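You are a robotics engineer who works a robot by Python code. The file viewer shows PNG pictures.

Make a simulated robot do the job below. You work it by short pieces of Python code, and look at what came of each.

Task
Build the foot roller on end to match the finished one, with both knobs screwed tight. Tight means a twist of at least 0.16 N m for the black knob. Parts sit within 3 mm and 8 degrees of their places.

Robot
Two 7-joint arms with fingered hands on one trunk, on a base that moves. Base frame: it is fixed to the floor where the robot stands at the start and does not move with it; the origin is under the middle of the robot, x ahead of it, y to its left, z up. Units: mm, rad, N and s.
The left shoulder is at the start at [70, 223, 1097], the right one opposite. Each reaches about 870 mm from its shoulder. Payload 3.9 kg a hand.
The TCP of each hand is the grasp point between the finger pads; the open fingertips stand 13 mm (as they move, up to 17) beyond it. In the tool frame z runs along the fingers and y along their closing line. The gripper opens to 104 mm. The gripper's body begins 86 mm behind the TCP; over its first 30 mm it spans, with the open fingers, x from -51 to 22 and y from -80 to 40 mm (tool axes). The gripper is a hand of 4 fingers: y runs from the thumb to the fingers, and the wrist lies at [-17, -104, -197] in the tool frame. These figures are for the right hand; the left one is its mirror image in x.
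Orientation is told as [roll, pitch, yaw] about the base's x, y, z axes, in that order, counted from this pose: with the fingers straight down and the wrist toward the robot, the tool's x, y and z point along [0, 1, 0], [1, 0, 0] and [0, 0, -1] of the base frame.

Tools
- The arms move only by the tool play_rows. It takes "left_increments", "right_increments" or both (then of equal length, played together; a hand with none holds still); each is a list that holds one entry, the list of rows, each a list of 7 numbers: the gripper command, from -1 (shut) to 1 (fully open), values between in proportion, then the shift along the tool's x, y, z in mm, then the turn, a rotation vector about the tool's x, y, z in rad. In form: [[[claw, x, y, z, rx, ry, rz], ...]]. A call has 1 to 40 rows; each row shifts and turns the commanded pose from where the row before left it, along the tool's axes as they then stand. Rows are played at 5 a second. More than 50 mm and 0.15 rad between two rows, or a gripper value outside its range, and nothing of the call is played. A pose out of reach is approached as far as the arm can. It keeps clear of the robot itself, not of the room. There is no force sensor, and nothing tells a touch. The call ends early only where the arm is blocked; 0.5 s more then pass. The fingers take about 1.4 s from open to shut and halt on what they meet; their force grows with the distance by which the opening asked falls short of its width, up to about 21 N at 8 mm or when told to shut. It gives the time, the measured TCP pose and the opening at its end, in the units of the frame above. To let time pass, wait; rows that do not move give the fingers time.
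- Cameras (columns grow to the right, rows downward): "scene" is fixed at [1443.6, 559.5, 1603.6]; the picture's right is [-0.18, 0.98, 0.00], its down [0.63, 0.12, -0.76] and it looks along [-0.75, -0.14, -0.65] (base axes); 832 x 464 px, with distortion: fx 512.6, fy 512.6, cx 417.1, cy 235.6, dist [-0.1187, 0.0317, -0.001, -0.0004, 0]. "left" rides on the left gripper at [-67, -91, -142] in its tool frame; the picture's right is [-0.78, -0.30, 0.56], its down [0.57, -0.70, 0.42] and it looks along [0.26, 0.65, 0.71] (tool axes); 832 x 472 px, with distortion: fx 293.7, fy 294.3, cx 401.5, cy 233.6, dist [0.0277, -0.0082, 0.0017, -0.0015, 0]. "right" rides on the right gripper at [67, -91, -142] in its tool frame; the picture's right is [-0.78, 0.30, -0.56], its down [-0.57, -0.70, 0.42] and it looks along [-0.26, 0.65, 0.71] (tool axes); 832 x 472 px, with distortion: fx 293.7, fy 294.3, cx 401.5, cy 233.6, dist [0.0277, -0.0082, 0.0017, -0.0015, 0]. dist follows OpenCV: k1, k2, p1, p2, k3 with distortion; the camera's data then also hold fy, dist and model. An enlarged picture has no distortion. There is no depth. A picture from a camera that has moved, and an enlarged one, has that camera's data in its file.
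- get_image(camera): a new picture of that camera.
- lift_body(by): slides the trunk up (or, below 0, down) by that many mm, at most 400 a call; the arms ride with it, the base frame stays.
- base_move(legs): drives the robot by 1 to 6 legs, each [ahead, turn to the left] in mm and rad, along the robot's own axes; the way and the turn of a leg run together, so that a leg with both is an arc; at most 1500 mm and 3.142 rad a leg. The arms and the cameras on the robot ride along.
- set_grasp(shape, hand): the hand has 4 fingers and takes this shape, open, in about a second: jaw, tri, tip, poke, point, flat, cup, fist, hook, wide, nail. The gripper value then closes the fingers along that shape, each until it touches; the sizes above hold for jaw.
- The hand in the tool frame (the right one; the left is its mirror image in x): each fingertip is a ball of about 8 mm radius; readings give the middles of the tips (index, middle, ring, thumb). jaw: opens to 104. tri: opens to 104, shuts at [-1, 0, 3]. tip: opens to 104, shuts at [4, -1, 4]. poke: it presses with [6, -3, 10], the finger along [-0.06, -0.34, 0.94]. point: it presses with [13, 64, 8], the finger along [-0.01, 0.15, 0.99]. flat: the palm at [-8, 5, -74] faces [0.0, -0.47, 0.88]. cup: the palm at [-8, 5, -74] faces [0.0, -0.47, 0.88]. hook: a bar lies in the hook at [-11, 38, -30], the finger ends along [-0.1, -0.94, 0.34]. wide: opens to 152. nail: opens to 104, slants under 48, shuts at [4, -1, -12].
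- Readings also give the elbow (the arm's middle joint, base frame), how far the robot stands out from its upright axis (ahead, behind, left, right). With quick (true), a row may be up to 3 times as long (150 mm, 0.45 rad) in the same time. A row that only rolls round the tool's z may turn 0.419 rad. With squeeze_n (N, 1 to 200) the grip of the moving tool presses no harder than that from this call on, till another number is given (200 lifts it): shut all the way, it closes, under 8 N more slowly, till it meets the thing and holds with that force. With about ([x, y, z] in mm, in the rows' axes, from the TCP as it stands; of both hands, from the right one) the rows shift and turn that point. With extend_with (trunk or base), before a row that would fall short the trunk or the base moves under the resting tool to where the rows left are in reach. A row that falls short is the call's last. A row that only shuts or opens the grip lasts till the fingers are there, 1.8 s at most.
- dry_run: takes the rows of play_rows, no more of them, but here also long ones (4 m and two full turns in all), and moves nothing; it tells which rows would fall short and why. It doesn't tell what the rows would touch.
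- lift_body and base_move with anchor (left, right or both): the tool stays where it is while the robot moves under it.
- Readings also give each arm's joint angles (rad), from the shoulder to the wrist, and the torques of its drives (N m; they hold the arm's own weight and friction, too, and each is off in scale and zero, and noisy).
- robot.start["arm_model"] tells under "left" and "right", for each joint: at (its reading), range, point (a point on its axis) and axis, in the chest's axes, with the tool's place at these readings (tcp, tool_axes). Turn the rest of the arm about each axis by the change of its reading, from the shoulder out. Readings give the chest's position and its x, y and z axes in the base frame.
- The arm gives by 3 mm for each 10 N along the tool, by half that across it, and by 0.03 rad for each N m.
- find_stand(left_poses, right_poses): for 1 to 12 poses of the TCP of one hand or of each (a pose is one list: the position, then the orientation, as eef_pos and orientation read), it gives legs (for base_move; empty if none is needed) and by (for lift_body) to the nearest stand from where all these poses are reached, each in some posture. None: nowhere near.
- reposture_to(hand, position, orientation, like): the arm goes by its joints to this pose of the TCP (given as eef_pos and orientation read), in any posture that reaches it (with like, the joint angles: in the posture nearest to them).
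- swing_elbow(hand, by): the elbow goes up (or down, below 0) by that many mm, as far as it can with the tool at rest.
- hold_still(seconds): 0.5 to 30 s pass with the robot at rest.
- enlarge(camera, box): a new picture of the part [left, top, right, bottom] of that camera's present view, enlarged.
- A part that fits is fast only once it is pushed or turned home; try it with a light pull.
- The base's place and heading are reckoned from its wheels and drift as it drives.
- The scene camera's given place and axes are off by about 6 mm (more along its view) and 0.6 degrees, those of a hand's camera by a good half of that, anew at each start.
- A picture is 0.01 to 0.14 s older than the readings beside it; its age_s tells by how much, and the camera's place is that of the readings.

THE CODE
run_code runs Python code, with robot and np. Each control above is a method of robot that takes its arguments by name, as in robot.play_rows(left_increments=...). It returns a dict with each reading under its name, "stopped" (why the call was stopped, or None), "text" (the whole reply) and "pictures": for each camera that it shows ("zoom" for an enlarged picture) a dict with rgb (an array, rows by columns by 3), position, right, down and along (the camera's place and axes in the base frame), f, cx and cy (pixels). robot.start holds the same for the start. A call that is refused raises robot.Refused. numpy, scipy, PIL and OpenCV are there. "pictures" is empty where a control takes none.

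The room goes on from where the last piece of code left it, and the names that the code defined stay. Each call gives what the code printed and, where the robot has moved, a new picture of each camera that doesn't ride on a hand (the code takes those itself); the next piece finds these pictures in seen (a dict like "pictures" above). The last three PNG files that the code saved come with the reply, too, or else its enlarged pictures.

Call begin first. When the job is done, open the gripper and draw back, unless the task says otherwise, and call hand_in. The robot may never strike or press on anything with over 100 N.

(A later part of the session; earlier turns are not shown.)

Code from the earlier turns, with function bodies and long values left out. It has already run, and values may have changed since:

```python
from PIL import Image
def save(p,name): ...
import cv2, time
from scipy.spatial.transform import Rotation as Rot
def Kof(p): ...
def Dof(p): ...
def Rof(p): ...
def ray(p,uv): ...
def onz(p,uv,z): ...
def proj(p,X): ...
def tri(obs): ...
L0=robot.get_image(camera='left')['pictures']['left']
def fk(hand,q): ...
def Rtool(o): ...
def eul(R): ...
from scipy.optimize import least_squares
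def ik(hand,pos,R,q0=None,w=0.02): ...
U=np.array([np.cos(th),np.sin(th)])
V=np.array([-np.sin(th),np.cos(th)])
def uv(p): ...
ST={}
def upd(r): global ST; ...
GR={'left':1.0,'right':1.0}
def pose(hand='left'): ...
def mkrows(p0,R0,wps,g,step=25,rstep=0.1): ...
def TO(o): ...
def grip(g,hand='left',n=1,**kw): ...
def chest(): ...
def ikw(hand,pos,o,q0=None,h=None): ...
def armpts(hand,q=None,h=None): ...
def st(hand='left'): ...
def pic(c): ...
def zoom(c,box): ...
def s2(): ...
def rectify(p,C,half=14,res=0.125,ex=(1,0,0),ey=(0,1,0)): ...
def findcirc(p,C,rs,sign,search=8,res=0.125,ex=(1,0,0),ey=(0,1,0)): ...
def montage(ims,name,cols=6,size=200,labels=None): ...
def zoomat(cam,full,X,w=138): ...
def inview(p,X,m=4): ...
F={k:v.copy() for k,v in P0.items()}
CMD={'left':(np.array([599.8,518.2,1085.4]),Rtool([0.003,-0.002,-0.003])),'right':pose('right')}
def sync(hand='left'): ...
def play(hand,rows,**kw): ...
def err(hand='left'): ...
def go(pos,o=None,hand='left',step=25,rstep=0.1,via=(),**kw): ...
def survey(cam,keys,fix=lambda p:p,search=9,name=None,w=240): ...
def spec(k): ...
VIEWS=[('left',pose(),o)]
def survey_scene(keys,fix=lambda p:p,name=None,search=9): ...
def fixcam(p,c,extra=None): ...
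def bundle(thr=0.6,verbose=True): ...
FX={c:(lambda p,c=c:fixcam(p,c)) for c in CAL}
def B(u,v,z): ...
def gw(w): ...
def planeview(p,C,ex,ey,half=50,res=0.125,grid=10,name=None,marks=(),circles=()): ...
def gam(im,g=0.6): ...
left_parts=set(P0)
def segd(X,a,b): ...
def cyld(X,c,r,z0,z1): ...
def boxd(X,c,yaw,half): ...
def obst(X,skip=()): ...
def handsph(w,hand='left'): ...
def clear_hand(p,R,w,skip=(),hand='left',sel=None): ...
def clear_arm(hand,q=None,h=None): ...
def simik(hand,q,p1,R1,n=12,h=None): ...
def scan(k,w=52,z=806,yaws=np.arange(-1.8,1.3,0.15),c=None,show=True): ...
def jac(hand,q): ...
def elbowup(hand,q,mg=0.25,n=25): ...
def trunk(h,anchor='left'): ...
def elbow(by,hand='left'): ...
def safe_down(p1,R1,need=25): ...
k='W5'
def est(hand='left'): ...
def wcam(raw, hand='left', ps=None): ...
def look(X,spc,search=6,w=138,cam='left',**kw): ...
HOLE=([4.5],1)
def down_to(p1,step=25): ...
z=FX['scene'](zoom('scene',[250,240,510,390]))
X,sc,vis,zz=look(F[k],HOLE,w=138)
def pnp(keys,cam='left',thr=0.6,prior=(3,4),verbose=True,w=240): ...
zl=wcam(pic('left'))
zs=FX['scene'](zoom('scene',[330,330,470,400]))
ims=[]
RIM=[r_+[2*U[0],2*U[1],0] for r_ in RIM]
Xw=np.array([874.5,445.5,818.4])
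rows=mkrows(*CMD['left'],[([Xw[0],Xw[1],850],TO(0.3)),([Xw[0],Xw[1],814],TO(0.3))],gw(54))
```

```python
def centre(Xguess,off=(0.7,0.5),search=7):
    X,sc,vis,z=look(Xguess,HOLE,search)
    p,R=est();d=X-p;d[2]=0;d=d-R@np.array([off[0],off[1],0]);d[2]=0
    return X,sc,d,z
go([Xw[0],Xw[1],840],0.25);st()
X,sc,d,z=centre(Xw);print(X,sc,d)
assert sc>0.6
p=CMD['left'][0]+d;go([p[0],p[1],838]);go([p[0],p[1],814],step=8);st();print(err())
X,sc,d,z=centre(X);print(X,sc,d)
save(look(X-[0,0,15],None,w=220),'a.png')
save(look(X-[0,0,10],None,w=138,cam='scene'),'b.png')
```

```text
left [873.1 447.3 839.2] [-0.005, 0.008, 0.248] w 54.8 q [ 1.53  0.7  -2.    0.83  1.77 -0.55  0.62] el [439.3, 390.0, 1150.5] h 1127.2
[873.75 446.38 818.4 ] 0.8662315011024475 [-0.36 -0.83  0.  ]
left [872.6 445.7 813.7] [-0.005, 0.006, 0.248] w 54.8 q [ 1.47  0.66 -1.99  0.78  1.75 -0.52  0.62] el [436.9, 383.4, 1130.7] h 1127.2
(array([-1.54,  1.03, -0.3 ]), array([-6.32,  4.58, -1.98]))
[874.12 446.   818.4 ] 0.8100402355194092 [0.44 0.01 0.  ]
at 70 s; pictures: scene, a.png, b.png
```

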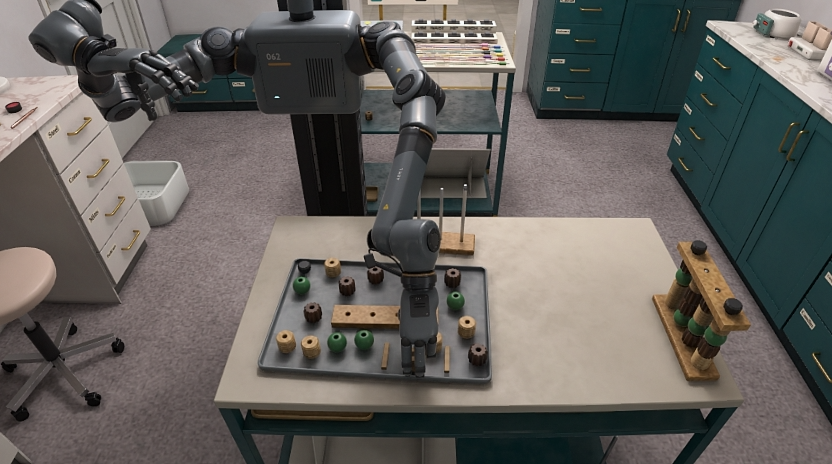

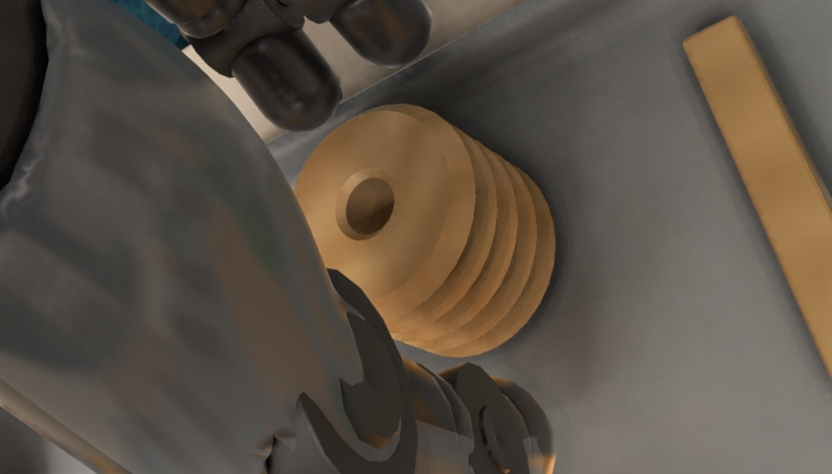

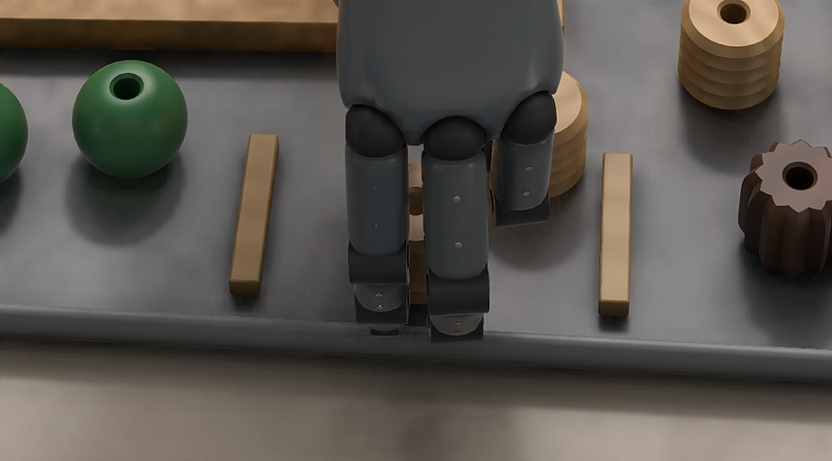

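```python
grip(-1,squeeze_n=7);print(ST['left_gripper_width'],ST['left_fingertips'])
X1,sc,d,z=centre(X);print(X1,sc,d)
save(look(X-[0,0,15],None,w=220),'a.png')
p,R=est();HT=R.T@(X1-p);print('hole in tool',HT)
go(CMD['left'][0]+[0,0,40],step=8);print(ST['left_gripper_width'],ST['left_fingertips'])
p,R=est();X2,sc,d,z=centre(p+R@HT);print(R.T@(X2-p),sc)
save(look(X2-[0,0,15],None,w=220),'b.png')
```

```text
28.4 [[-8.2, 20.4, 4.3], [10.5, 21.1, 3.7], [29.9, -7.2, -59.2], [0.7, -23.9, 3.4]]
[871.88 445.62 818.4 ] 0.7737039923667908 [-1.86 -0.41  0.  ]
hole in tool [ 0.73 -1.43 -4.4 ]
28.4 [[-8.2, 20.4, 4.3], [10.5, 21.1, 3.7], [30.6, -5.1, -64.4], [0.7, -23.9, 3.4]]
[ 0.28 -0.64 -4.4 ] 1.0331010818481445
at 73 s; pictures: scene, a.png, b.png
```

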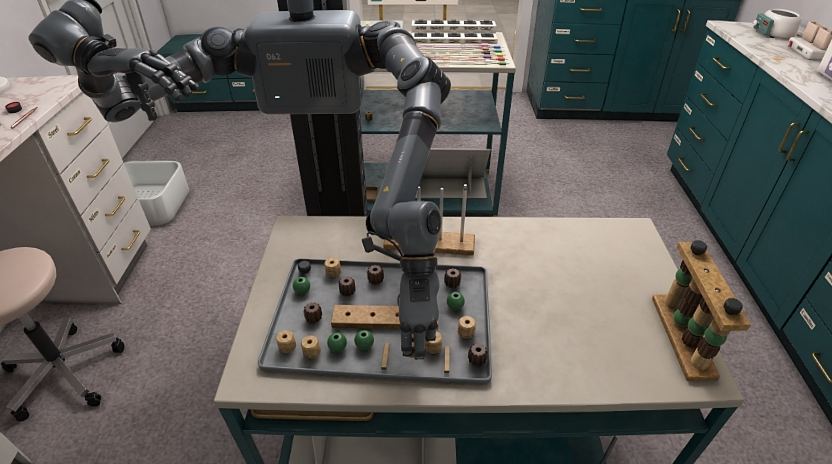

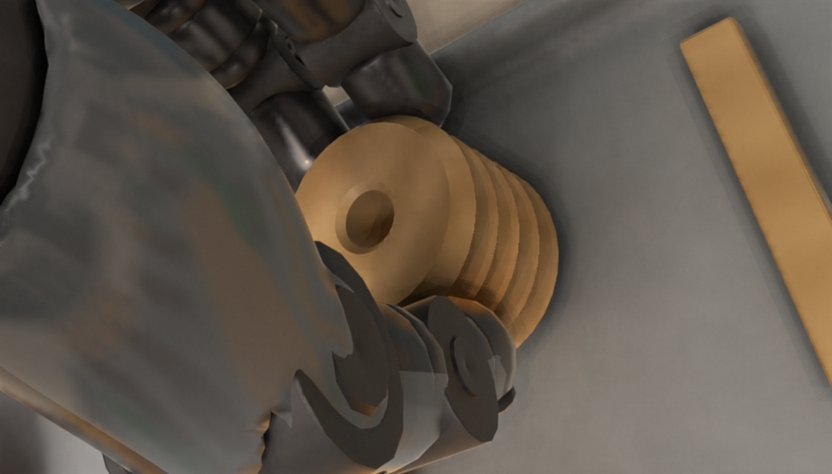

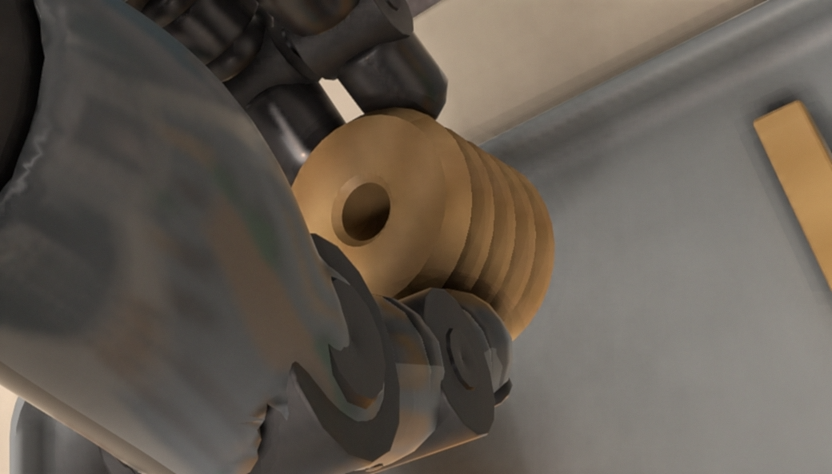

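```python
HT=R.T@(X2-p);left_parts.discard('W5')
p=CMD['left'][0];go([p[0],p[1],1020]);go([620,420,1020],-0.3);st()
trunk(910);st();st('right');print(err(),err('right'))
go([F['r1'][0],F['r1'][1],1020],-0.3);st();print(err())
save(pic('left'),'left.png');save(pic('right'),'right.png')
```

```text
left [ 618.9  420.6 1020.8] [-0.001, 0.001, -0.297] w 28.2 q [ 2.07  1.81 -2.02  2.13  1.76 -0.79  0.17] el [178.0, 522.1, 1251.9] h 1129.3
left [ 618.5  420.5 1020.5] [-0.002, 0.002, -0.296] w 28.2 q [ 2.37  1.66 -1.82  1.74  2.08 -1.29  0.08] el [200.5, 499.5, 1082.0] h 910.1
right [705.4 -27.  996.4] [0.001, -0.551, 1.495] w 103.6 q [ 0.96  1.03 -0.09  1.73  2.05 -1.36 -0.42] el [479.5, -355.0, 878.6] h 910.1
(array([-1.5,  0.5,  0.5]), array([-1.32,  2.5 ,  4.  ])) (array([-0.12,  1.99, -1.3 ]), array([ 1.06,  0.78, -4.48]))
left [ 514.   343.4 1021.4] [0.001, -0.001, -0.295] w 28.2 q [ 2.47  1.91 -1.67  2.18  2.07 -1.41  0.37] el [143.1, 518.5, 1042.1] h 910.2
(array([-2.12, -0.13,  1.4 ]), array([ 0.66, -1.25,  5.  ]))
at 83 s; pictures: scene, left.png, right.png
```

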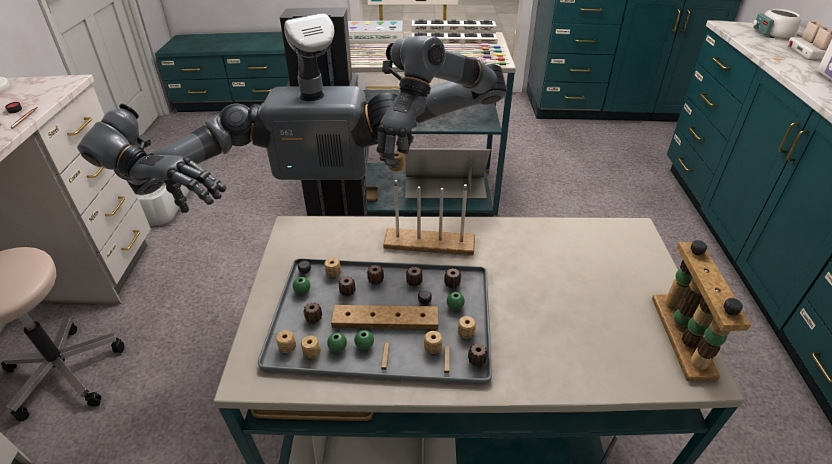

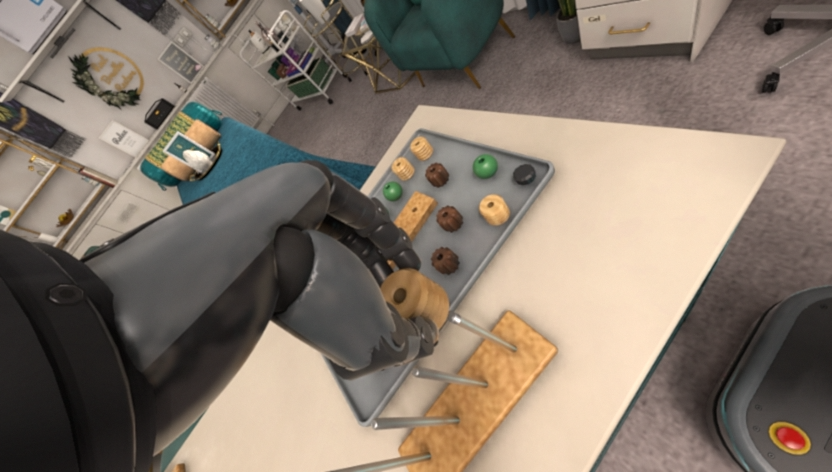

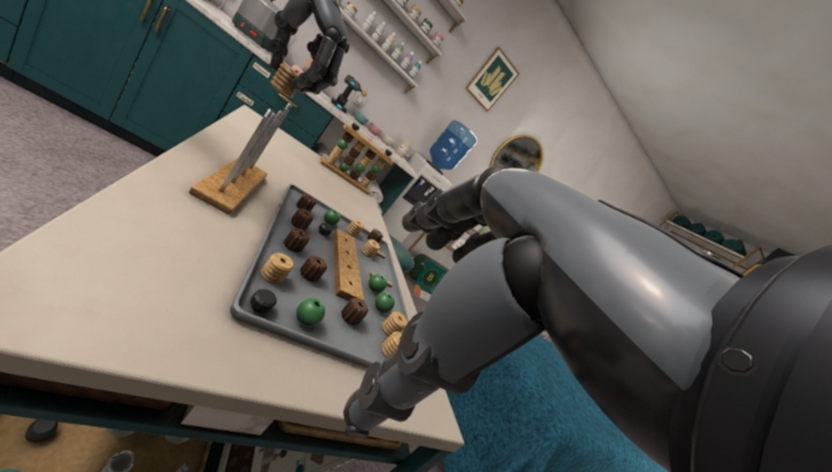

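```python
def side(cam,C,half=45,res=0.15,w=138,grid=5,g=0.7,circles=()):
    z=look(C,None,w=w,cam=cam);d=np.array(C)-z['position'];d[2]=0;d/=np.linalg.norm(d)
    ex=np.array([d[1],-d[0],0])
    z=dict(z);z['rgb']=gam(z['rgb'],g)
    return planeview(z,C,ex,[0,0,-1],half,res,grid,circles=circles),ex,z
def sides(C,name='a.png',**kw):
    a,e1,_=side('right',C,**kw);b,e2,_=side('scene',C,**kw)
    Image.fromarray(np.hstack([a,b])).save(name);return e1,e2
print(sides(F['r1']+[0,0,30],grid=10))
p,R=est();X2,sc,d,z=centre(p+R@HT);print(X2,R.T@(X2-p),sc)
z=look(F['r1']+[0,0,20],None,w=160);save(z,'b.png')
planeview(z,F['r1'],[1,0,0],[0,1,0],12,0.04,2,'c.png');
```

```text
(array([0.98, 0.21, 0.  ]), array([-0.22,  0.97,  0.  ]))
[ 516.27  346.04 1025.1 ] [ 2.82  0.42 -4.39] 0.9139829277992249
at 83 s; pictures: a.png, b.png, c.png
```

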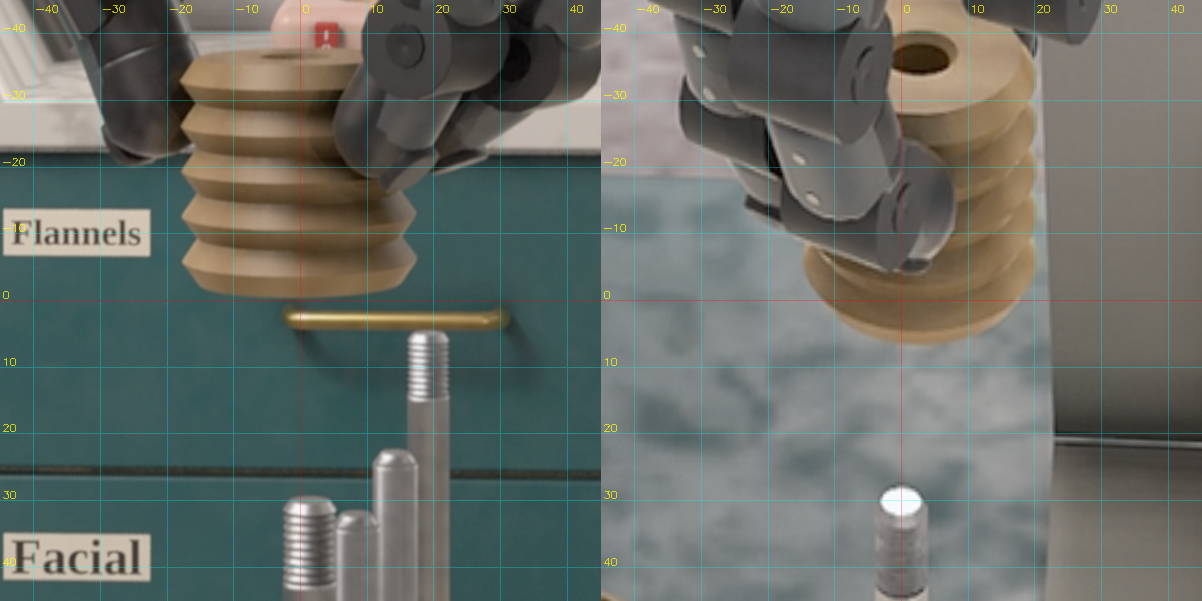

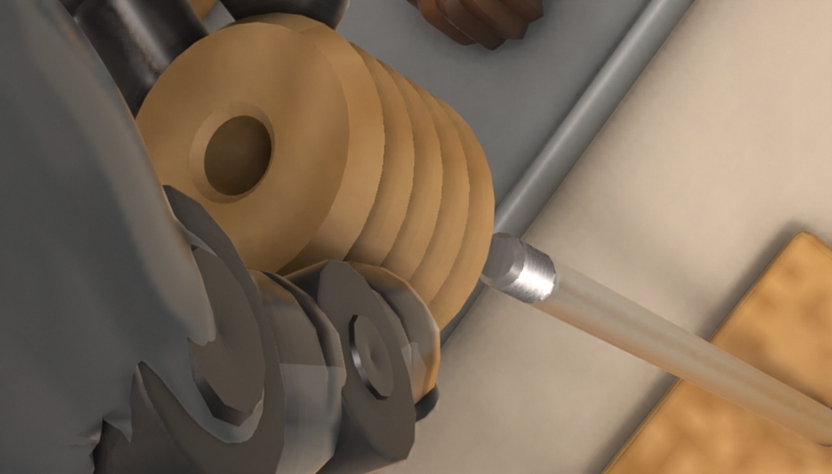

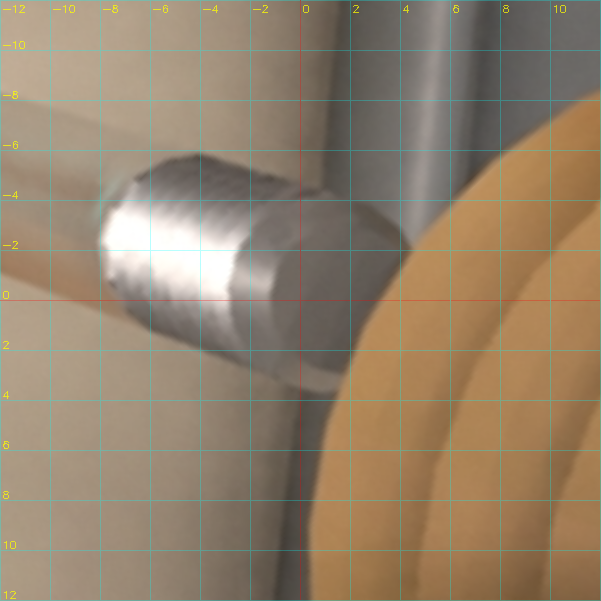

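```python
print(ST['left_gripper_width'],ST['left_fingertips'])
for i in range(2):
    upd(robot.hold_still(seconds=2));p,R=est();X2,sc,d,z=centre(p+R@HT);print(R.T@(X2-p),sc,ST['left_fingertips'])
```

```text
28.2 [[-8.2, 20.4, 4.3], [10.6, 19.7, 3.2], [30.5, -3.5, -65.7], [0.7, -23.9, 3.4]]
[ 1.62 -2.23 -4.4 ] 0.9443554878234863 [[-8.2, 20.4, 4.3], [10.6, 19.7, 3.2], [30.5, -3.5, -65.7], [0.7, -23.9, 3.4]]
[ 1.62 -2.23 -4.4 ] 0.9453829526901245 [[-8.2, 20.4, 4.3], [10.6, 19.7, 3.2], [30.5, -3.5, -65.7], [0.7, -23.9, 3.4]]
at 87 s; pictures: scene, 259_zoom.png, 261_zoom.png
```

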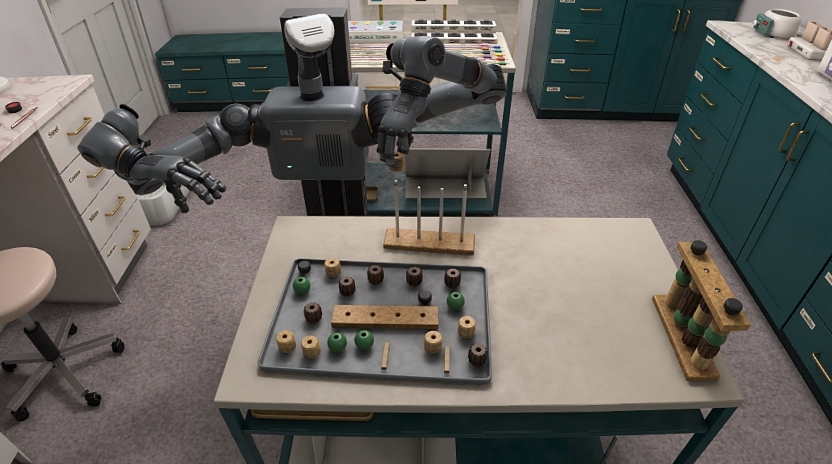

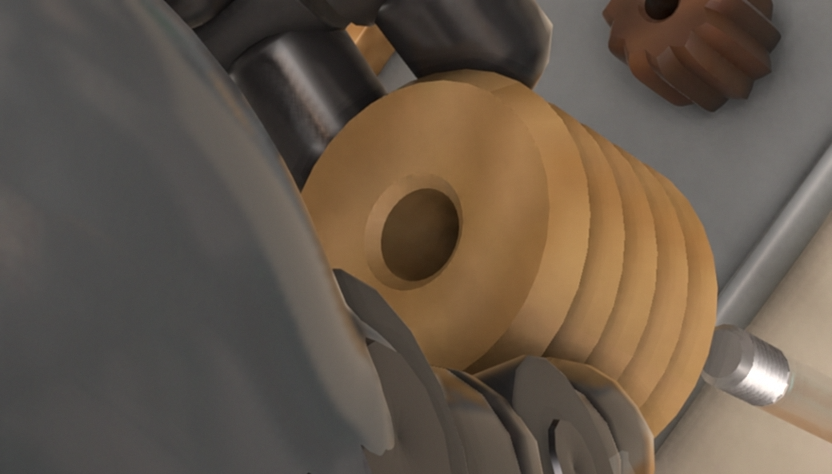

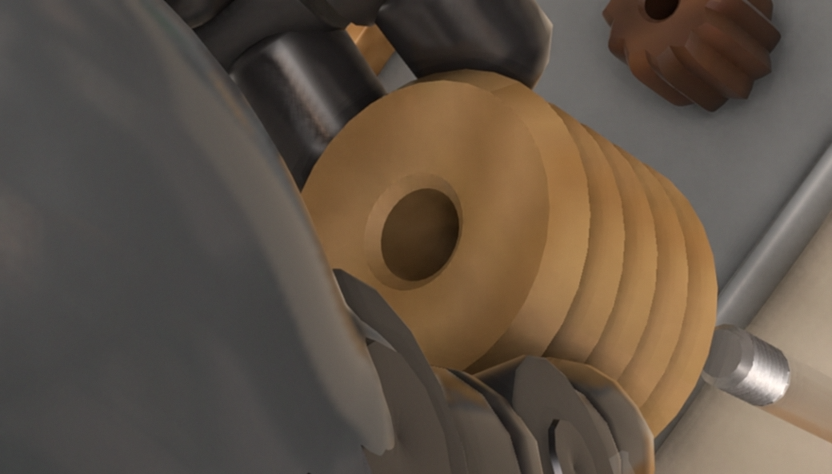

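```python
TC={}
for cam in('left','right'):
    r=robot.get_image(camera=cam);raw=r['pictures'][cam]
    print([k for k in r if 'eef' in k],r.get(cam+'_eef_pos'),ST[cam+'_eef_pos'])
    p=np.array(r[cam+'_eef_pos']);R=Rtool(r[cam+'_orientation'])
    print(R.T@(raw['position']-p));print(R.T@Rof(raw))
    TC[cam]=(R.T@(raw['position']-p),R.T@Rof(raw))
for vi in (1,2,3,4,5,6,7):
    c,ps,o=VIEWS[vi];cm=list(o.values())[0]['cam'];print(ps[1].T@(cm['position']-ps[0]),Rot.from_matrix(ps[1].T@Rof(cm)@TC['left'][1].T).as_rotvec()*1000)
print(L0['position'],Rtool([0.001,0,0]).T@(L0['position']-np.array([374.3,477.4,1065.9])))
```

```text
[] None [514.3, 344.2, 1021.1]
Traceback (most recent call last):
  File "code33", line 6, in <module>
    p=np.array(r[cam+'_eef_pos']);R=Rtool(r[cam+'_orientation'])
               ~^^^^^^^^^^^^^^^^
KeyError: 'left_eef_pos'
at 87 s; pictures: none, as the robot has not moved
```

```python
for cam in ('left','right'):
  T=[];Q=[]
  for c,ps,o in VIEWS:
    if c!=cam or not o:continue
    cm=list(o.values())[0]['cam'];T.append(ps[1].T@(cm['position']-ps[0]));Q.append(ps[1].T@Rof(cm))
  Rm=Rot.from_matrix(np.array(Q)).mean().as_matrix()
  for t,q in zip(T,Q):print(cam,t,Rot.from_matrix(q@Rm.T).as_rotvec()*1000)
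  TC[cam]=(np.median(T,0),Rm)
raw=pic('left');p,R=pose();print(R.T@(raw['position']-p),p,raw['position'])
play('left',[[-1,0,0,-1,0,0,0]]);p,R=pose()
for i in range(3):
    raw=pic('left');print(R.T@(raw['position']-p),p,raw['position'])
upd(robot.hold_still(seconds=0.5));print(pose()[0])
```

```text
left [ -64.94  -89.52 -143.47] [ 1.74  0.25 -3.75]
left [ -68.11  -92.45 -142.05] [-0.09  0.65  2.27]
left [ -68.67  -92.25 -141.48] [ 0.89 -0.25 -0.25]
left [ -66.65  -92.08 -141.23] [-1.99  1.61  1.18]
left [ -67.86  -90.5  -143.15] [ 0.05 -0.19 -0.61]
left [ -67.93  -90.42 -143.04] [ 0.6   1.29 -0.71]
left [ -66.78  -90.68 -143.36] [-1.   -0.91 -0.08]
left [ -67.75  -90.98 -142.19] [-2.05 -0.87  2.33]
left [ -66.27  -91.82 -142.53] [ 1.36 -0.15  0.5 ]
left [ -66.77  -91.97 -143.41] [ 0.51 -0.12 -0.7 ]
left [ -67.45  -91.8  -142.3 ] [-0.02 -1.3  -0.19]
right [  67.57  -90.75 -142.03] [ 1.55 -1.    1.8 ]
right [  67.54  -89.79 -142.68] [-0.81  1.67 -0.66]
right [  67.98  -88.75 -142.47] [-0.74 -0.67 -1.14]
[ -66.7   -92.27 -142.34] [ 514.3  344.2 1021.1] [ 406.8  307.3 1163.6]
[ -66.62  -90.62 -142.84] [ 514.7  342.9 1021.2] [ 408.8  305.6 1164.2]
[ -66.62  -90.62 -142.84] [ 514.7  342.9 1021.2] [ 408.8  305.6 1164.2]
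[ -66.62  -90.62 -142.84] [ 514.7  342.9 1021.2] [ 408.8  305.6 1164.2]
[ 514.7  342.9 1021.3]
at 88 s; pictures: scene
```

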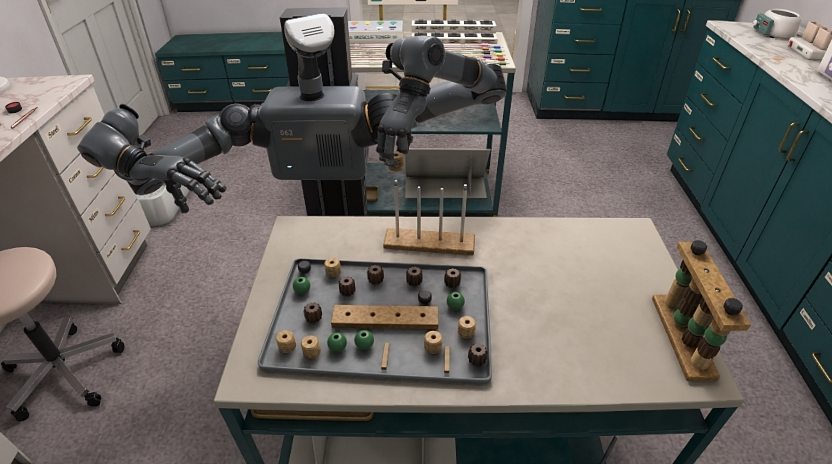

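```python
TC['left']=(np.array([-67.1,-91.2,-142.4]),TC['left'][1]);TC['right']=(np.array([67.2,-90.8,-142.3]),TC['right'][1])
def wcam(raw,hand='left',ps=None):
    p,R=est(hand) if ps is None else ps
    q=dict(raw);q['position']=p+R@TC[hand][0];q['right'],q['down'],q['along']=(R@TC[hand][1]).T
    return fixcam(q,hand)
def symc(im,half,res,b0,b1,rr,c0=0,cs=5):
    # centre of a mirror-symmetric outline between heights b0..b1 (mm, down positive)
    n=im.shape[0]//2;g=cv2.GaussianBlur(np.sqrt(im.astype(np.float32)+4),(0,0),0.25/res)
    G=np.linalg.norm(np.gradient(g,axis=1),axis=2)[int(n+b0/res):int(n+b1/res)]
    G=np.sqrt(G)
    cs_=np.arange(int(n+(c0-cs)/res),int(n+(c0+cs)/res));best=[]
    for c in cs_:
        if callable(rr):
            bs=(np.arange(int(n+b0/res),int(n+b1/res))-n)*res
        ri=np.arange(int(rr[0]/res),int(rr[1]/res)+1)
        S=np.minimum(G[:,c-ri],G[:,c+ri]);S=cv2.blur(S,(1,5))
        best.append(S.max(1).mean())
    best=np.array(best);j=best.argmax()
    return (cs_[j]-n)*res,best[j]/np.median(best)
def rodtips(keys=('r1','r2','r3','r4')):
    z=look((F['r2']+F['r3'])/2,None,cam='scene');out={}
    for k in keys:
        X,r,sc,vis=findcirc(z,F[k],*spec(k),8);out[k]=(X,sc)
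    return out
def offs(rk,typ,zb,name='a.png'):
    # zb: height of the roller's bottom
    T=F[rk];C=np.r_[T[:2],zb];res=0.125;half=40;E=[];D=[];ims=[]
    for cam in('right','scene'):
        im,ex,z=side(cam,C,half,res,grid=0,g=0.7)
        rr={'W':(13.5,18.5),'D':(14.5,20),'G':(12,20.5)}[typ]
        band={'W':(-11,-1),'D':(-10,-1),'G':(-11,-3)}[typ] if cam=='right' else {'W':(-6,1),'D':(-6,1),'G':(-12,-2)}[typ]
        c,q=symc(im,half,res,*band,rr)
        if cam=='right':
            kk='r1';o_,dd=z['position'],F[kk]-z['position'];nrm=np.array([-ex[1],ex[0],0]);t=((C-o_)@nrm)/(dd@nrm);P=o_+t*dd-C
            c1,q1=symc(im,half,res,-P[2]+2,-P[2]+11,(3.6*t,4.4*t),P@ex,3.5);c1-=P@ex
        else:
            c1,q1=symc(im,half,res,zb-T[2]+3,zb-T[2]+11,(3.6,4.4),0,3.5)
        E.append(ex[:2]);D.append(c-c1);n=im.shape[0]//2;im=im.copy()
        for a in(-18,0,18):cv2.line(im,(int(n+(c+a)/res),int(n-16/res)),(int(n+(c+a)/res),int(n+1/res)),(255,0,255),1)
        for a in(-4,4):cv2.line(im,(int(n+(c1+a)/res),int(n+(zb-T[2]-2)/res)),(int(n+(c1+a)/res),int(n+(zb-T[2]+10)/res)),(0,255,0),1)
        cv2.line(im,(0,n),(60,n),(0,255,255),1)
        cv2.putText(im,f'{cam} c{c:.1f} q{q:.1f} rod{c1:.1f} q{q1:.1f}',(4,16),cv2.FONT_HERSHEY_SIMPLEX,0.55,(255,255,0),1)
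        ims.append(im[:int(n+max(20,min(40,zb-T[2]+14))/res),80:-80])
    if name:Image.fromarray(np.hstack(ims)).save(name)
    return np.r_[np.linalg.solve(np.array(E),np.array(D)),0]
p,R=est();X2,sc,d,z=centre(p+R@HT);HT=R.T@(X2-p);print(HT,X2)
print(rodtips())
go(CMD['left'][0]+[2,-2.2,-26],step=8)
p,R=est();Xh=p+R@HT;print(Xh-F['r1'])
print(offs('r1','W',Xh[2]-32.3))
```

```text
[ 1.39 -0.85 -4.4 ] [ 515.01  344.8  1025.55]
{'r1': (array([516.25, 343.53, 960.99]), 1.057241439819336), 'r2': (array([512.47, 395.17, 947.29]), 0.9425145387649536), 'r3': (array([509.49, 446.82, 947.24]), 0.8997418880462646), 'r4': (array([507.31, 498.66, 960.96]), 1.1127302646636963)}
[ 0.74 -1.39 39.11]
[-0.53 -0.51  0.  ]
at 89 s; pictures: scene, a.png
```

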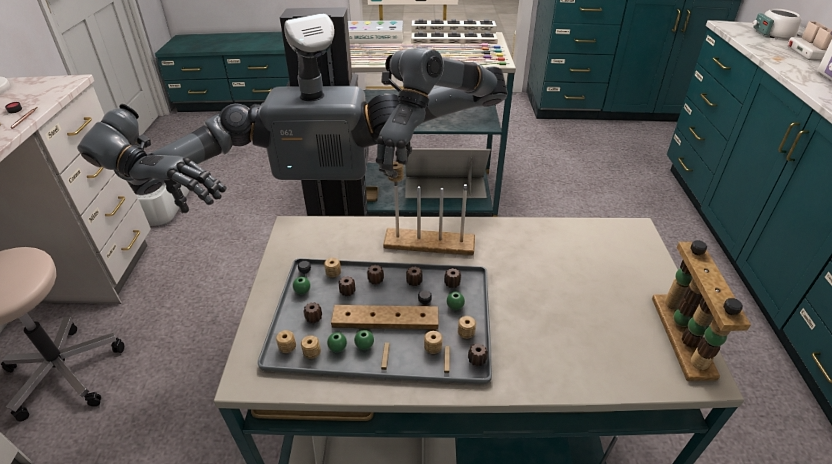

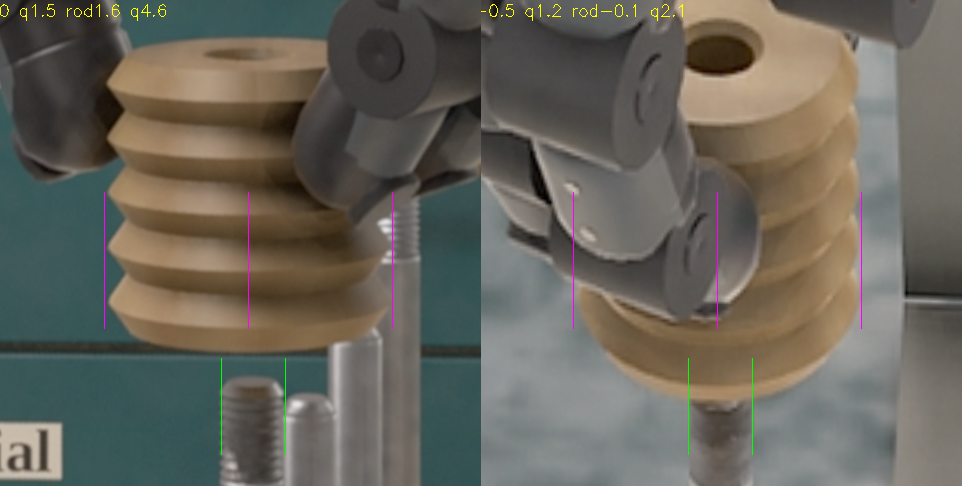

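```python
go(CMD['left'][0]+[0.4,0.4,0]);p=CMD['left'][0]
go(p-[0,0,16],step=2.5);print(err(),ST['left_fingertips'])
p,R=est();X2,sc,d,z=centre(p+R@HT);print(R.T@(X2-p),HT,sc)
p=CMD['left'][0];go([p[0],p[1],942],step=4);print(err(),ST['left_fingertips'])
sides(F['r1']+[0,0,-20],grid=10,half=60,res=0.25)
print(rodtips())
```

```text
(array([-2.12,  0.07,  2.3 ]), array([-0.66,  1.25,  5.  ])) [[-8.2, 20.4, 4.3], [10.6, 19.7, 3.2], [30.5, -3.5, -65.7], [0.7, -23.9, 3.4]]
[ 1.39 -0.85 -4.4 ] [ 1.39 -0.85 -4.4 ] 0.9275034666061401
(array([-2.12, -0.03,  1.8 ]), array([-0.66,  1.25,  5.  ])) [[-8.2, 20.4, 4.3], [11.2, 19.8, 4.1], [30.5, -3.5, -65.7], [-1.1, -23.8, 2.8]]
{'r1': (array([516.25, 343.66, 960.99]), 1.117443323135376), 'r2': (array([512.59, 395.29, 947.29]), 0.9404914379119873), 'r3': (array([509.49, 446.94, 947.24]), 0.9172186851501465), 'r4': (array([507.31, 498.66, 960.96]), 1.109089970588684)}
at 95 s; pictures: scene, a.png
```

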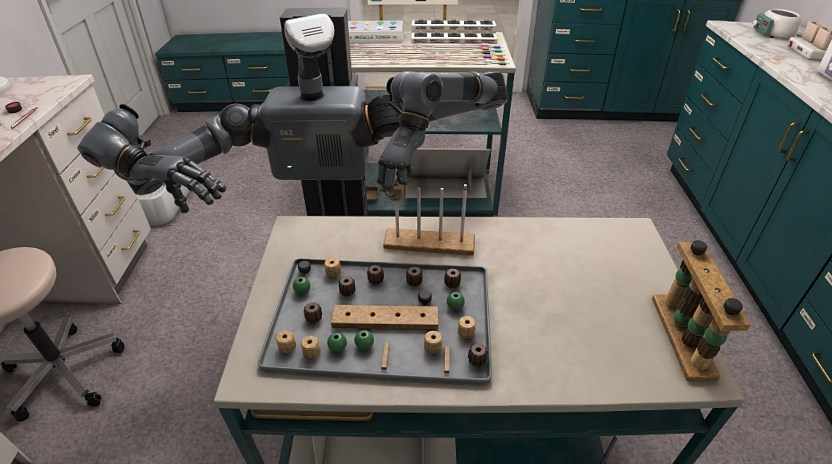

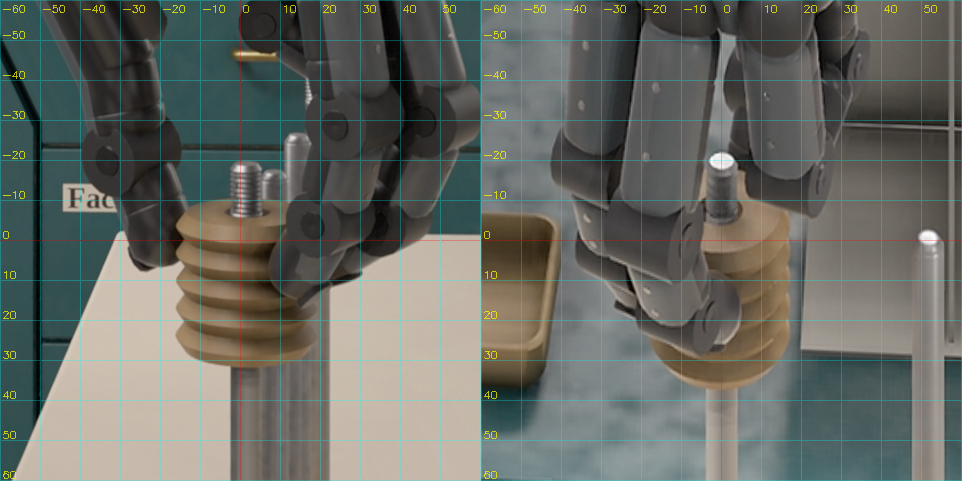

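```python
grip(gw(52),n=2);print(ST['left_gripper_width'])
p=CMD['left'][0];go([p[0],p[1],1020],step=15)
print(rodtips())
save(look([510,420,870],None,cam='scene',w=170),'a.png')
```

```text
51.2
{'r1': (array([516.25, 343.53, 960.99]), 1.0554084777832031), 'r2': (array([512.47, 395.17, 947.29]), 0.9460395574569702), 'r3': (array([509.49, 446.94, 947.24]), 0.8970751166343689), 'r4': (array([507.31, 498.66, 960.96]), 1.1138341426849365)}
at 98 s; pictures: scene, a.png
```

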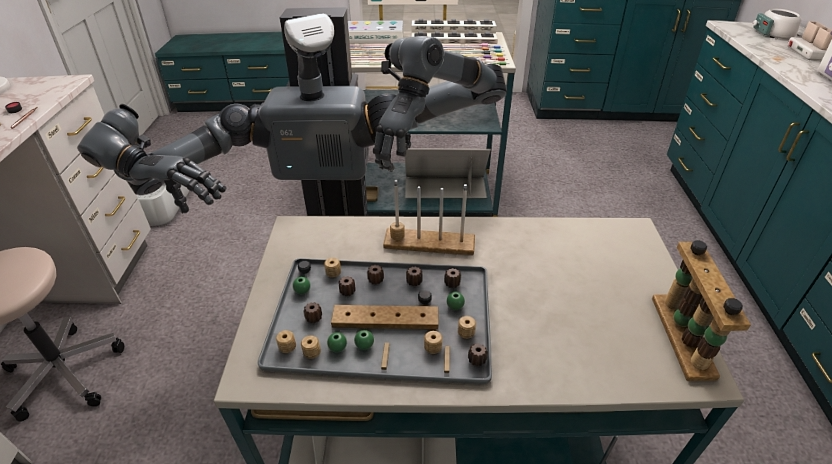

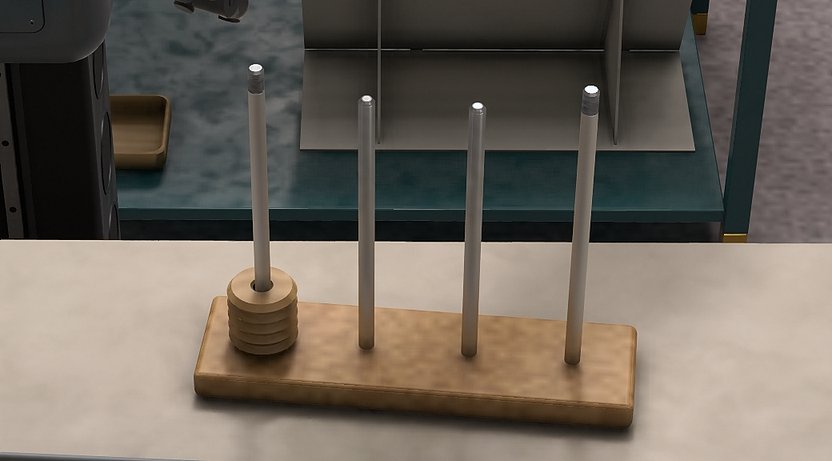

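```python
TR=np.array([620,420,1020.])
def pick(k,y,zg=806.5,w=52,h=1130,sq=7):
    global HT,HELD
    if abs(ST['chest position'][2]-h)>25:
        go(TR);trunk(h)
    if abs(GR['left']-gw(w))>0.01:grip(gw(w))
    cf=clear_hand(np.r_[F[k][:2],zg],TO(y),w,[k],sel='f');cb=clear_hand(np.r_[F[k][:2],zg],TO(y),w,[k],sel='b')
    assert cf[0]>1.4 and cb[0]>15,(cf,cb)
    go([F[k][0],F[k][1],1020],y,rstep=0.12)
    if safe_down(np.r_[F[k][:2],zg],TO(y))[0]<50:elbow(150)
    down_to([F[k][0],F[k][1],842])
    X,sc,d,z=centre(F[k])
    if sc<0.55:save(pic('left'),'left.png')
    assert sc>0.55,('not found',sc)
    p=CMD['left'][0]+d;go([p[0],p[1],838]);ca=safe_down([p[0],p[1],zg],TO(y));assert ca[0]>22,ca
    go([p[0],p[1],zg],step=8)
    X,sc,d2,z=centre(X);assert sc>0.55
    if np.linalg.norm(d2)>0.9:go(CMD['left'][0]+d2)
    e=err()
    grip(-1,squeeze_n=sq)
    X1,sc,d3,z=centre(X);p,R=est();H1=R.T@(X1-p)
    go(CMD['left'][0]+[0,0,36],step=8)
    p,R=est();X2,sc,_,z=centre(p+R@H1,search=4);HT=R.T@(X2-p)
    print(k,'cf',cf,'d',d,d2,'arm',round(ca[0]),'w',ST['left_gripper_width'],'H',H1,HT,round(sc,2),'ez',e[0][2])
    assert sc>0.55 and 24<ST['left_gripper_width']<42
    left_parts.discard(k);HELD=k
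    p=CMD['left'][0];go([p[0],p[1],1020])
BIAS={k:np.array([1.2,-0.9,0]) for k in('r1','r2','r3','r4')}
def checkrods(keys=('r1','r2','r3','r4')):
    o=rodtips(keys);s=''
    for k,(X,sc) in o.items():
        s+=f' {k}:{(X-F[k])[:2].round(1)}({sc:.2f})'
        if sc>0.8 and np.linalg.norm(X-F[k])>0.5:F[k]=X
    print('rods',s)
def present(rk,y=-0.3,gap=5):
    global HT,OFF
    go(TR,y,rstep=0.12);trunk(910);checkrods()
    p,R=est();X2,sc,_,z=centre(p+R@HT,search=4);H2=R.T@(X2-p);assert sc>0.55
    HT=H2
    t=F[rk]+BIAS[rk]+[0,0,32.3+gap]-TO(y)@HT
    go([t[0],t[1],1020],y);go(t,y,step=12)
    p,R=est();Xh=p+R@HT
    OFF=offs(rk,HELD[0],Xh[2]-32.3);print(rk,'HT',HT,'pred',Xh-F[rk]-BIAS[rk],'OFF',OFF,'q',np.array(ST['left_joint angles']))
def insert(rk,off=None,zr=942):
    off=OFF if off is None else np.array(off,float)
    assert np.linalg.norm(off)<3.5
    BIAS[rk]=BIAS[rk]-0.5*off
    go(CMD['left'][0]-off);p=CMD['left'][0];ft=np.array(ST['left_fingertips'])
    go(p-[0,0,13],step=2.5)
    pe,R=est();X2,sc,d,z=centre(pe+R@HT,search=4);dH=R.T@(X2-pe)-HT;print('ins dH',dH,round(sc,2),'err',err()[0])
    assert sc>0.5 and np.linalg.norm(dH)<1.8
    go([p[0],p[1],zr],step=4)
    grip(gw(52),n=2);go([p[0],p[1],1020],step=15)
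scan('G3',yaws=np.arange(0,1.1,0.15))
pick('G3',0.55);present('r2')
```

```text
G3 [0.0 f5board b58 a12 m0.74] [0.15 f5board b58 a12 m0.71] [0.3 f5board b59 a13 m0.69] [0.45 f7board b60 a13 m0.68] [0.6 f9board b60 a14 m0.68] [0.75 f10G4 b61 a15 m0.68] [0.9 f5G4 b61 a17 m0.68]
  go err [-3.54 -1.17  0.  ] [-2.75  0.66  3.  ]
G3 cf (8.154441659986496, 'board') d [ 2.92 -0.63  0.  ] [ 1.29 -0.14  0.  ] arm 92 w 32.3 H [  0.36  -1.46 -12.45] [  0.42  -0.84 -12.45] 1.21 ez -0.8999999999999773
rods  r1:[0.1 0. ](1.02) r2:[1.2 4.6](0.52) r3:[ 0.  -0.1](0.91) r4:[ 0.2 -0.1](1.19)
  go err [-2.97 -1.92  2.05] [-1.03  3.46  1.  ]
r2 HT [  0.09  -1.92 -12.44] pred [-1.44 -0.95 38.33] OFF [ 1.62 -2.    0.  ] q [ 2.24  2.05 -1.58  2.22  2.04 -1.34  0.22]
at 127 s; pictures: scene, a.png
```

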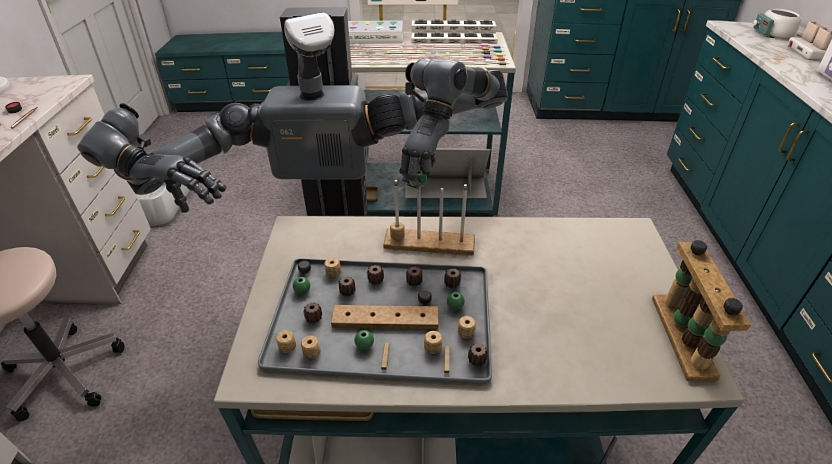

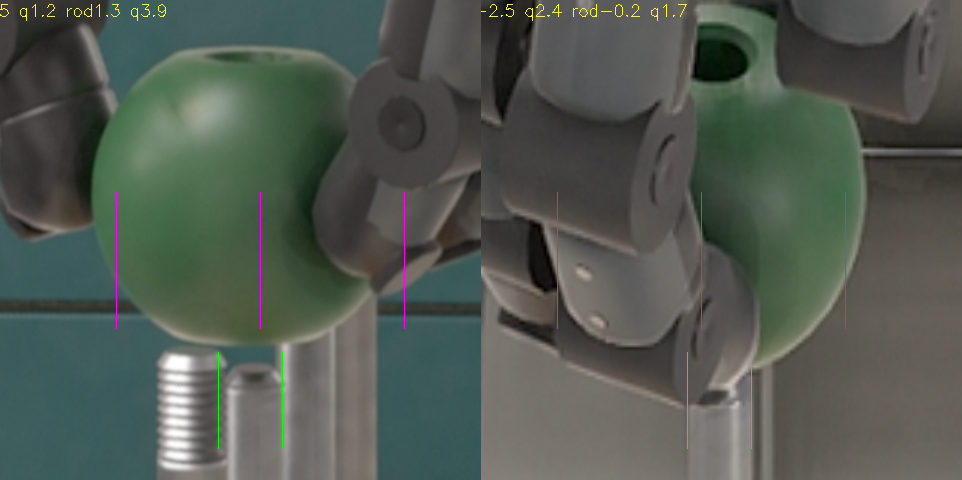

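```python
EB={'left':np.array([-2.4,-1.0,1.8]),'right':np.array([-0.3,1.5,-1.3])}
_play=play
def play(hand,rows,**kw):
    r=_play(hand,rows,**kw);e=err(hand)[0]
    EB[hand]=EB[hand]+0.45*(e-EB[hand]) if not r.get('stopped') else np.zeros(3)
    return r
def est(hand='left'):
    return CMD[hand][0]+EB[hand],pose(hand)[1]
def offs(rk,typ,zb,name='a.png'):
    T=F[rk];C=np.r_[T[:2],zb+17];res=0.125;half=36;ims=[];out={}
    for cam in('right','scene'):
        im,ex,z=side(cam,C,half,res,grid=0,g=0.7);n=im.shape[0]//2;c1=0
        if cam=='right':
            o_,dd=z['position'],F['r1']-z['position'];nrm=np.array([-ex[1],ex[0],0]);t=((C-o_)@nrm)/(dd@nrm);P=o_+t*dd-C
            im2=planeview(z,C,ex,[0,0,-1],50,res,0)
            c1,q1=symc(im2,50,res,-P[2]+2,-P[2]+11,(3.6*t,4.4*t),P@ex,3.5);c1-=P@ex
        else:
            z0=dict(z);Xs,r,sc,vis=findcirc(z0,np.r_[T[:2],zb+32.3],[4.5],1,5);out['scene']=(Xs-T)[:2].round(1),round(sc,2)
        im=im.copy();Rr={'W':17.7,'D':19,'G':19.5}[typ]
        def tick(a,b0,b1,col):cv2.line(im,(int(round(n+(c1+a)/res)),int(n+b0/res)),(int(round(n+(c1+a)/res)),int(n+b1/res)),col,1)
        for a in(-Rr,Rr):tick(a,-12,14,(255,0,255))
        for a in(-6,6):tick(a,-22,-12,(255,255,0))
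        for a in(-4,4):tick(a,C[2]-T[2]-1,C[2]-T[2]+9,(0,255,0))
        ims.append(im[60:,90:-90])
    if name:Image.fromarray(np.hstack(ims)).save(name)
    return out
BIAS={k:np.array([-0.4,-1.0,0]) for k in('r1','r2','r3','r4')}
def present(rk,y=-0.3,gap=6):
    global HT,OFF
    go(TR,y,rstep=0.12);trunk(910);checkrods()
    p,R=est();X2,sc,_,z=centre(p+R@HT,search=4);H2=R.T@(X2-p);assert sc>0.55
    HT=H2
    t=F[rk]+BIAS[rk]+[0,0,32.3+gap]-TO(y)@HT
    go([t[0],t[1],1020],y);go(t-EB['left']+[0,0,8],y,step=12);go(t-EB['left'],y,step=4)
    p,R=est();Xh=p+R@HT
    o=offs(rk,HELD[0],Xh[2]-32.3);OFF=(Xh-F[rk]-BIAS[rk])*[1,1,0];print(rk,'HT',HT,'pred',OFF,o,'q',np.array(ST['left_joint angles']))
def insert(rk,off=None,zr=942):
    off=OFF if off is None else np.r_[off[:2],0.]
    assert np.linalg.norm(off)<3.5
    if np.linalg.norm(off)>0.3:go(CMD['left'][0]-off)
    p=CMD['left'][0]
    go(p-[0,0,14],step=2.5)
    pe,R=est();X2,sc,d,z=centre(pe+R@HT,search=4);dH=R.T@(X2-pe)-HT;print('ins dH',dH,round(sc,2),'err',err()[0])
    assert sc>0.5 and np.linalg.norm(dH)<1.8
    go([p[0],p[1],zr],step=4)
    grip(gw(52),n=2);go([p[0],p[1],1020],step=15)
def go(pos,o=None,hand='left',step=25,rstep=0.1,via=(),**kw):
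    p,R=CMD[hand]; R1=R if o is None else TO(o)
    rows=mkrows(p,R,[(a,TO(b)) for a,b in via]+[(pos,R1)],GR[hand],step,rstep)
    r=play(hand,rows,**kw)
    e,er=err(hand)
    if np.linalg.norm(e)>5.5 or np.linalg.norm(er)>15: print('  go err',e,er)
    return r
p,R=est();print(offs('r2','G',(p+R@HT)[2]-32.3,'b.png'))
insert('r2',(-0.4,-1.1),zr=936)
checkrods()
```

```text
{'scene': (array([ 1.4, -1. ]), 0.77)}
ins dH [ 0.58  0.61 -0.  ] 1.05 err [-1.97  0.38  2.85]
rods  r1:[0.1 0. ](1.02) r2:[0. 0.](0.91) r3:[0. 0.](0.93) r4:[ 0.2 -0.1](1.12)
at 133 s; pictures: scene, b.png
```

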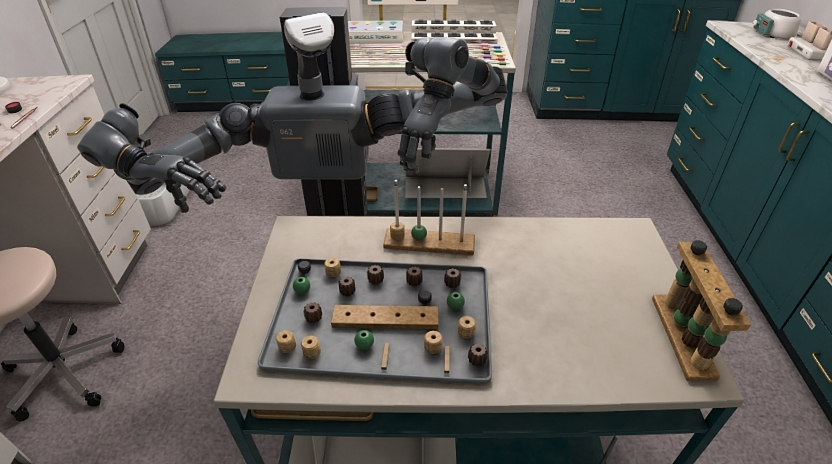

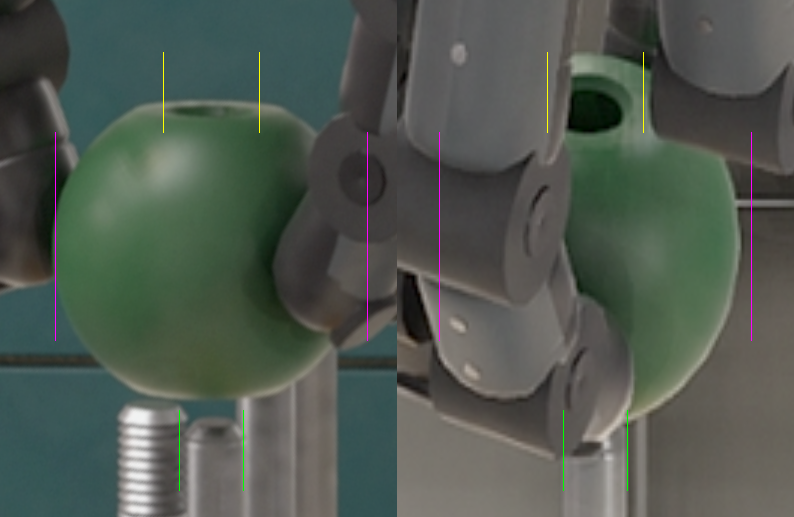

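```python
import inspect
_line=cv2.line
def offs(rk,typ,zb,name='a.png'):
    T=F[rk];C=np.r_[T[:2],zb+17];res=0.125;half=36;ims=[];out={}
    for cam in('right','scene'):
        im,ex,z=side(cam,C,half,res,grid=0,g=0.7);n=im.shape[0]//2;c1=0
        if cam=='right':
            o_,dd=z['position'],F['r1']-z['position'];nrm=np.array([-ex[1],ex[0],0]);t=((C-o_)@nrm)/(dd@nrm);P=o_+t*dd-C
            im2=planeview(z,C,ex,[0,0,-1],56,res,0)
            c1,q1=symc(im2,56,res,-P[2]+2,-P[2]+11,(3.6*t,4.4*t),P@ex,3.5);c1-=P@ex
        else:
            Xs,r,sc,vis=findcirc(z,np.r_[T[:2],zb+32.3],[4.5],1,5);out['scene']=round(float((Xs-T)@ex),1),round(sc,2)
        im=im.copy();Rr={'W':17.7,'D':19,'G':19.5}[typ]
        def tick(a,b0,b1,col):cv2.line(im,(int(round(n+(c1+a)/res)),int(n+b0/res)),(int(round(n+(c1+a)/res)),int(n+b1/res)),col,2)
        for a in(-Rr,Rr):
            for b in(-13,-2,9):tick(a,b,b+4,(255,0,255))
        for a in(-6,6):tick(a,-24,-18,(255,255,0))
        for a in(-4,4):tick(a,C[2]-T[2]+3,C[2]-T[2]+8,(0,255,0))
        ims.append(im[70:,90:-90])
    if name:Image.fromarray(np.hstack(ims)).save(name)
    return out
pick('D5',0.1);present('r3')
```

```text
D5 cf (16.325890716007173, 'W3') d [ 2.5  -1.65  0.  ] [-0.84  0.65  0.  ] arm 83 w 30.4 H [  0.59  -1.14 -11.67] [  0.94  -0.85 -11.68] 1.2 ez 0.2999999999999545
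rods  r1:[0.1 0. ](1.02) r2:[3.1 5.2](0.48) r3:[ 0.  -0.1](0.91) r4:[ 0.2 -0.1](1.18)
r3 HT [  1.21  -0.81 -11.68] pred [0.41 0.06 0.  ] {'scene': (-1.7, 0.5)} q [ 2.24  2.09 -1.62  2.12  2.05 -1.37  0.08]
at 164 s; pictures: scene, a.png
```

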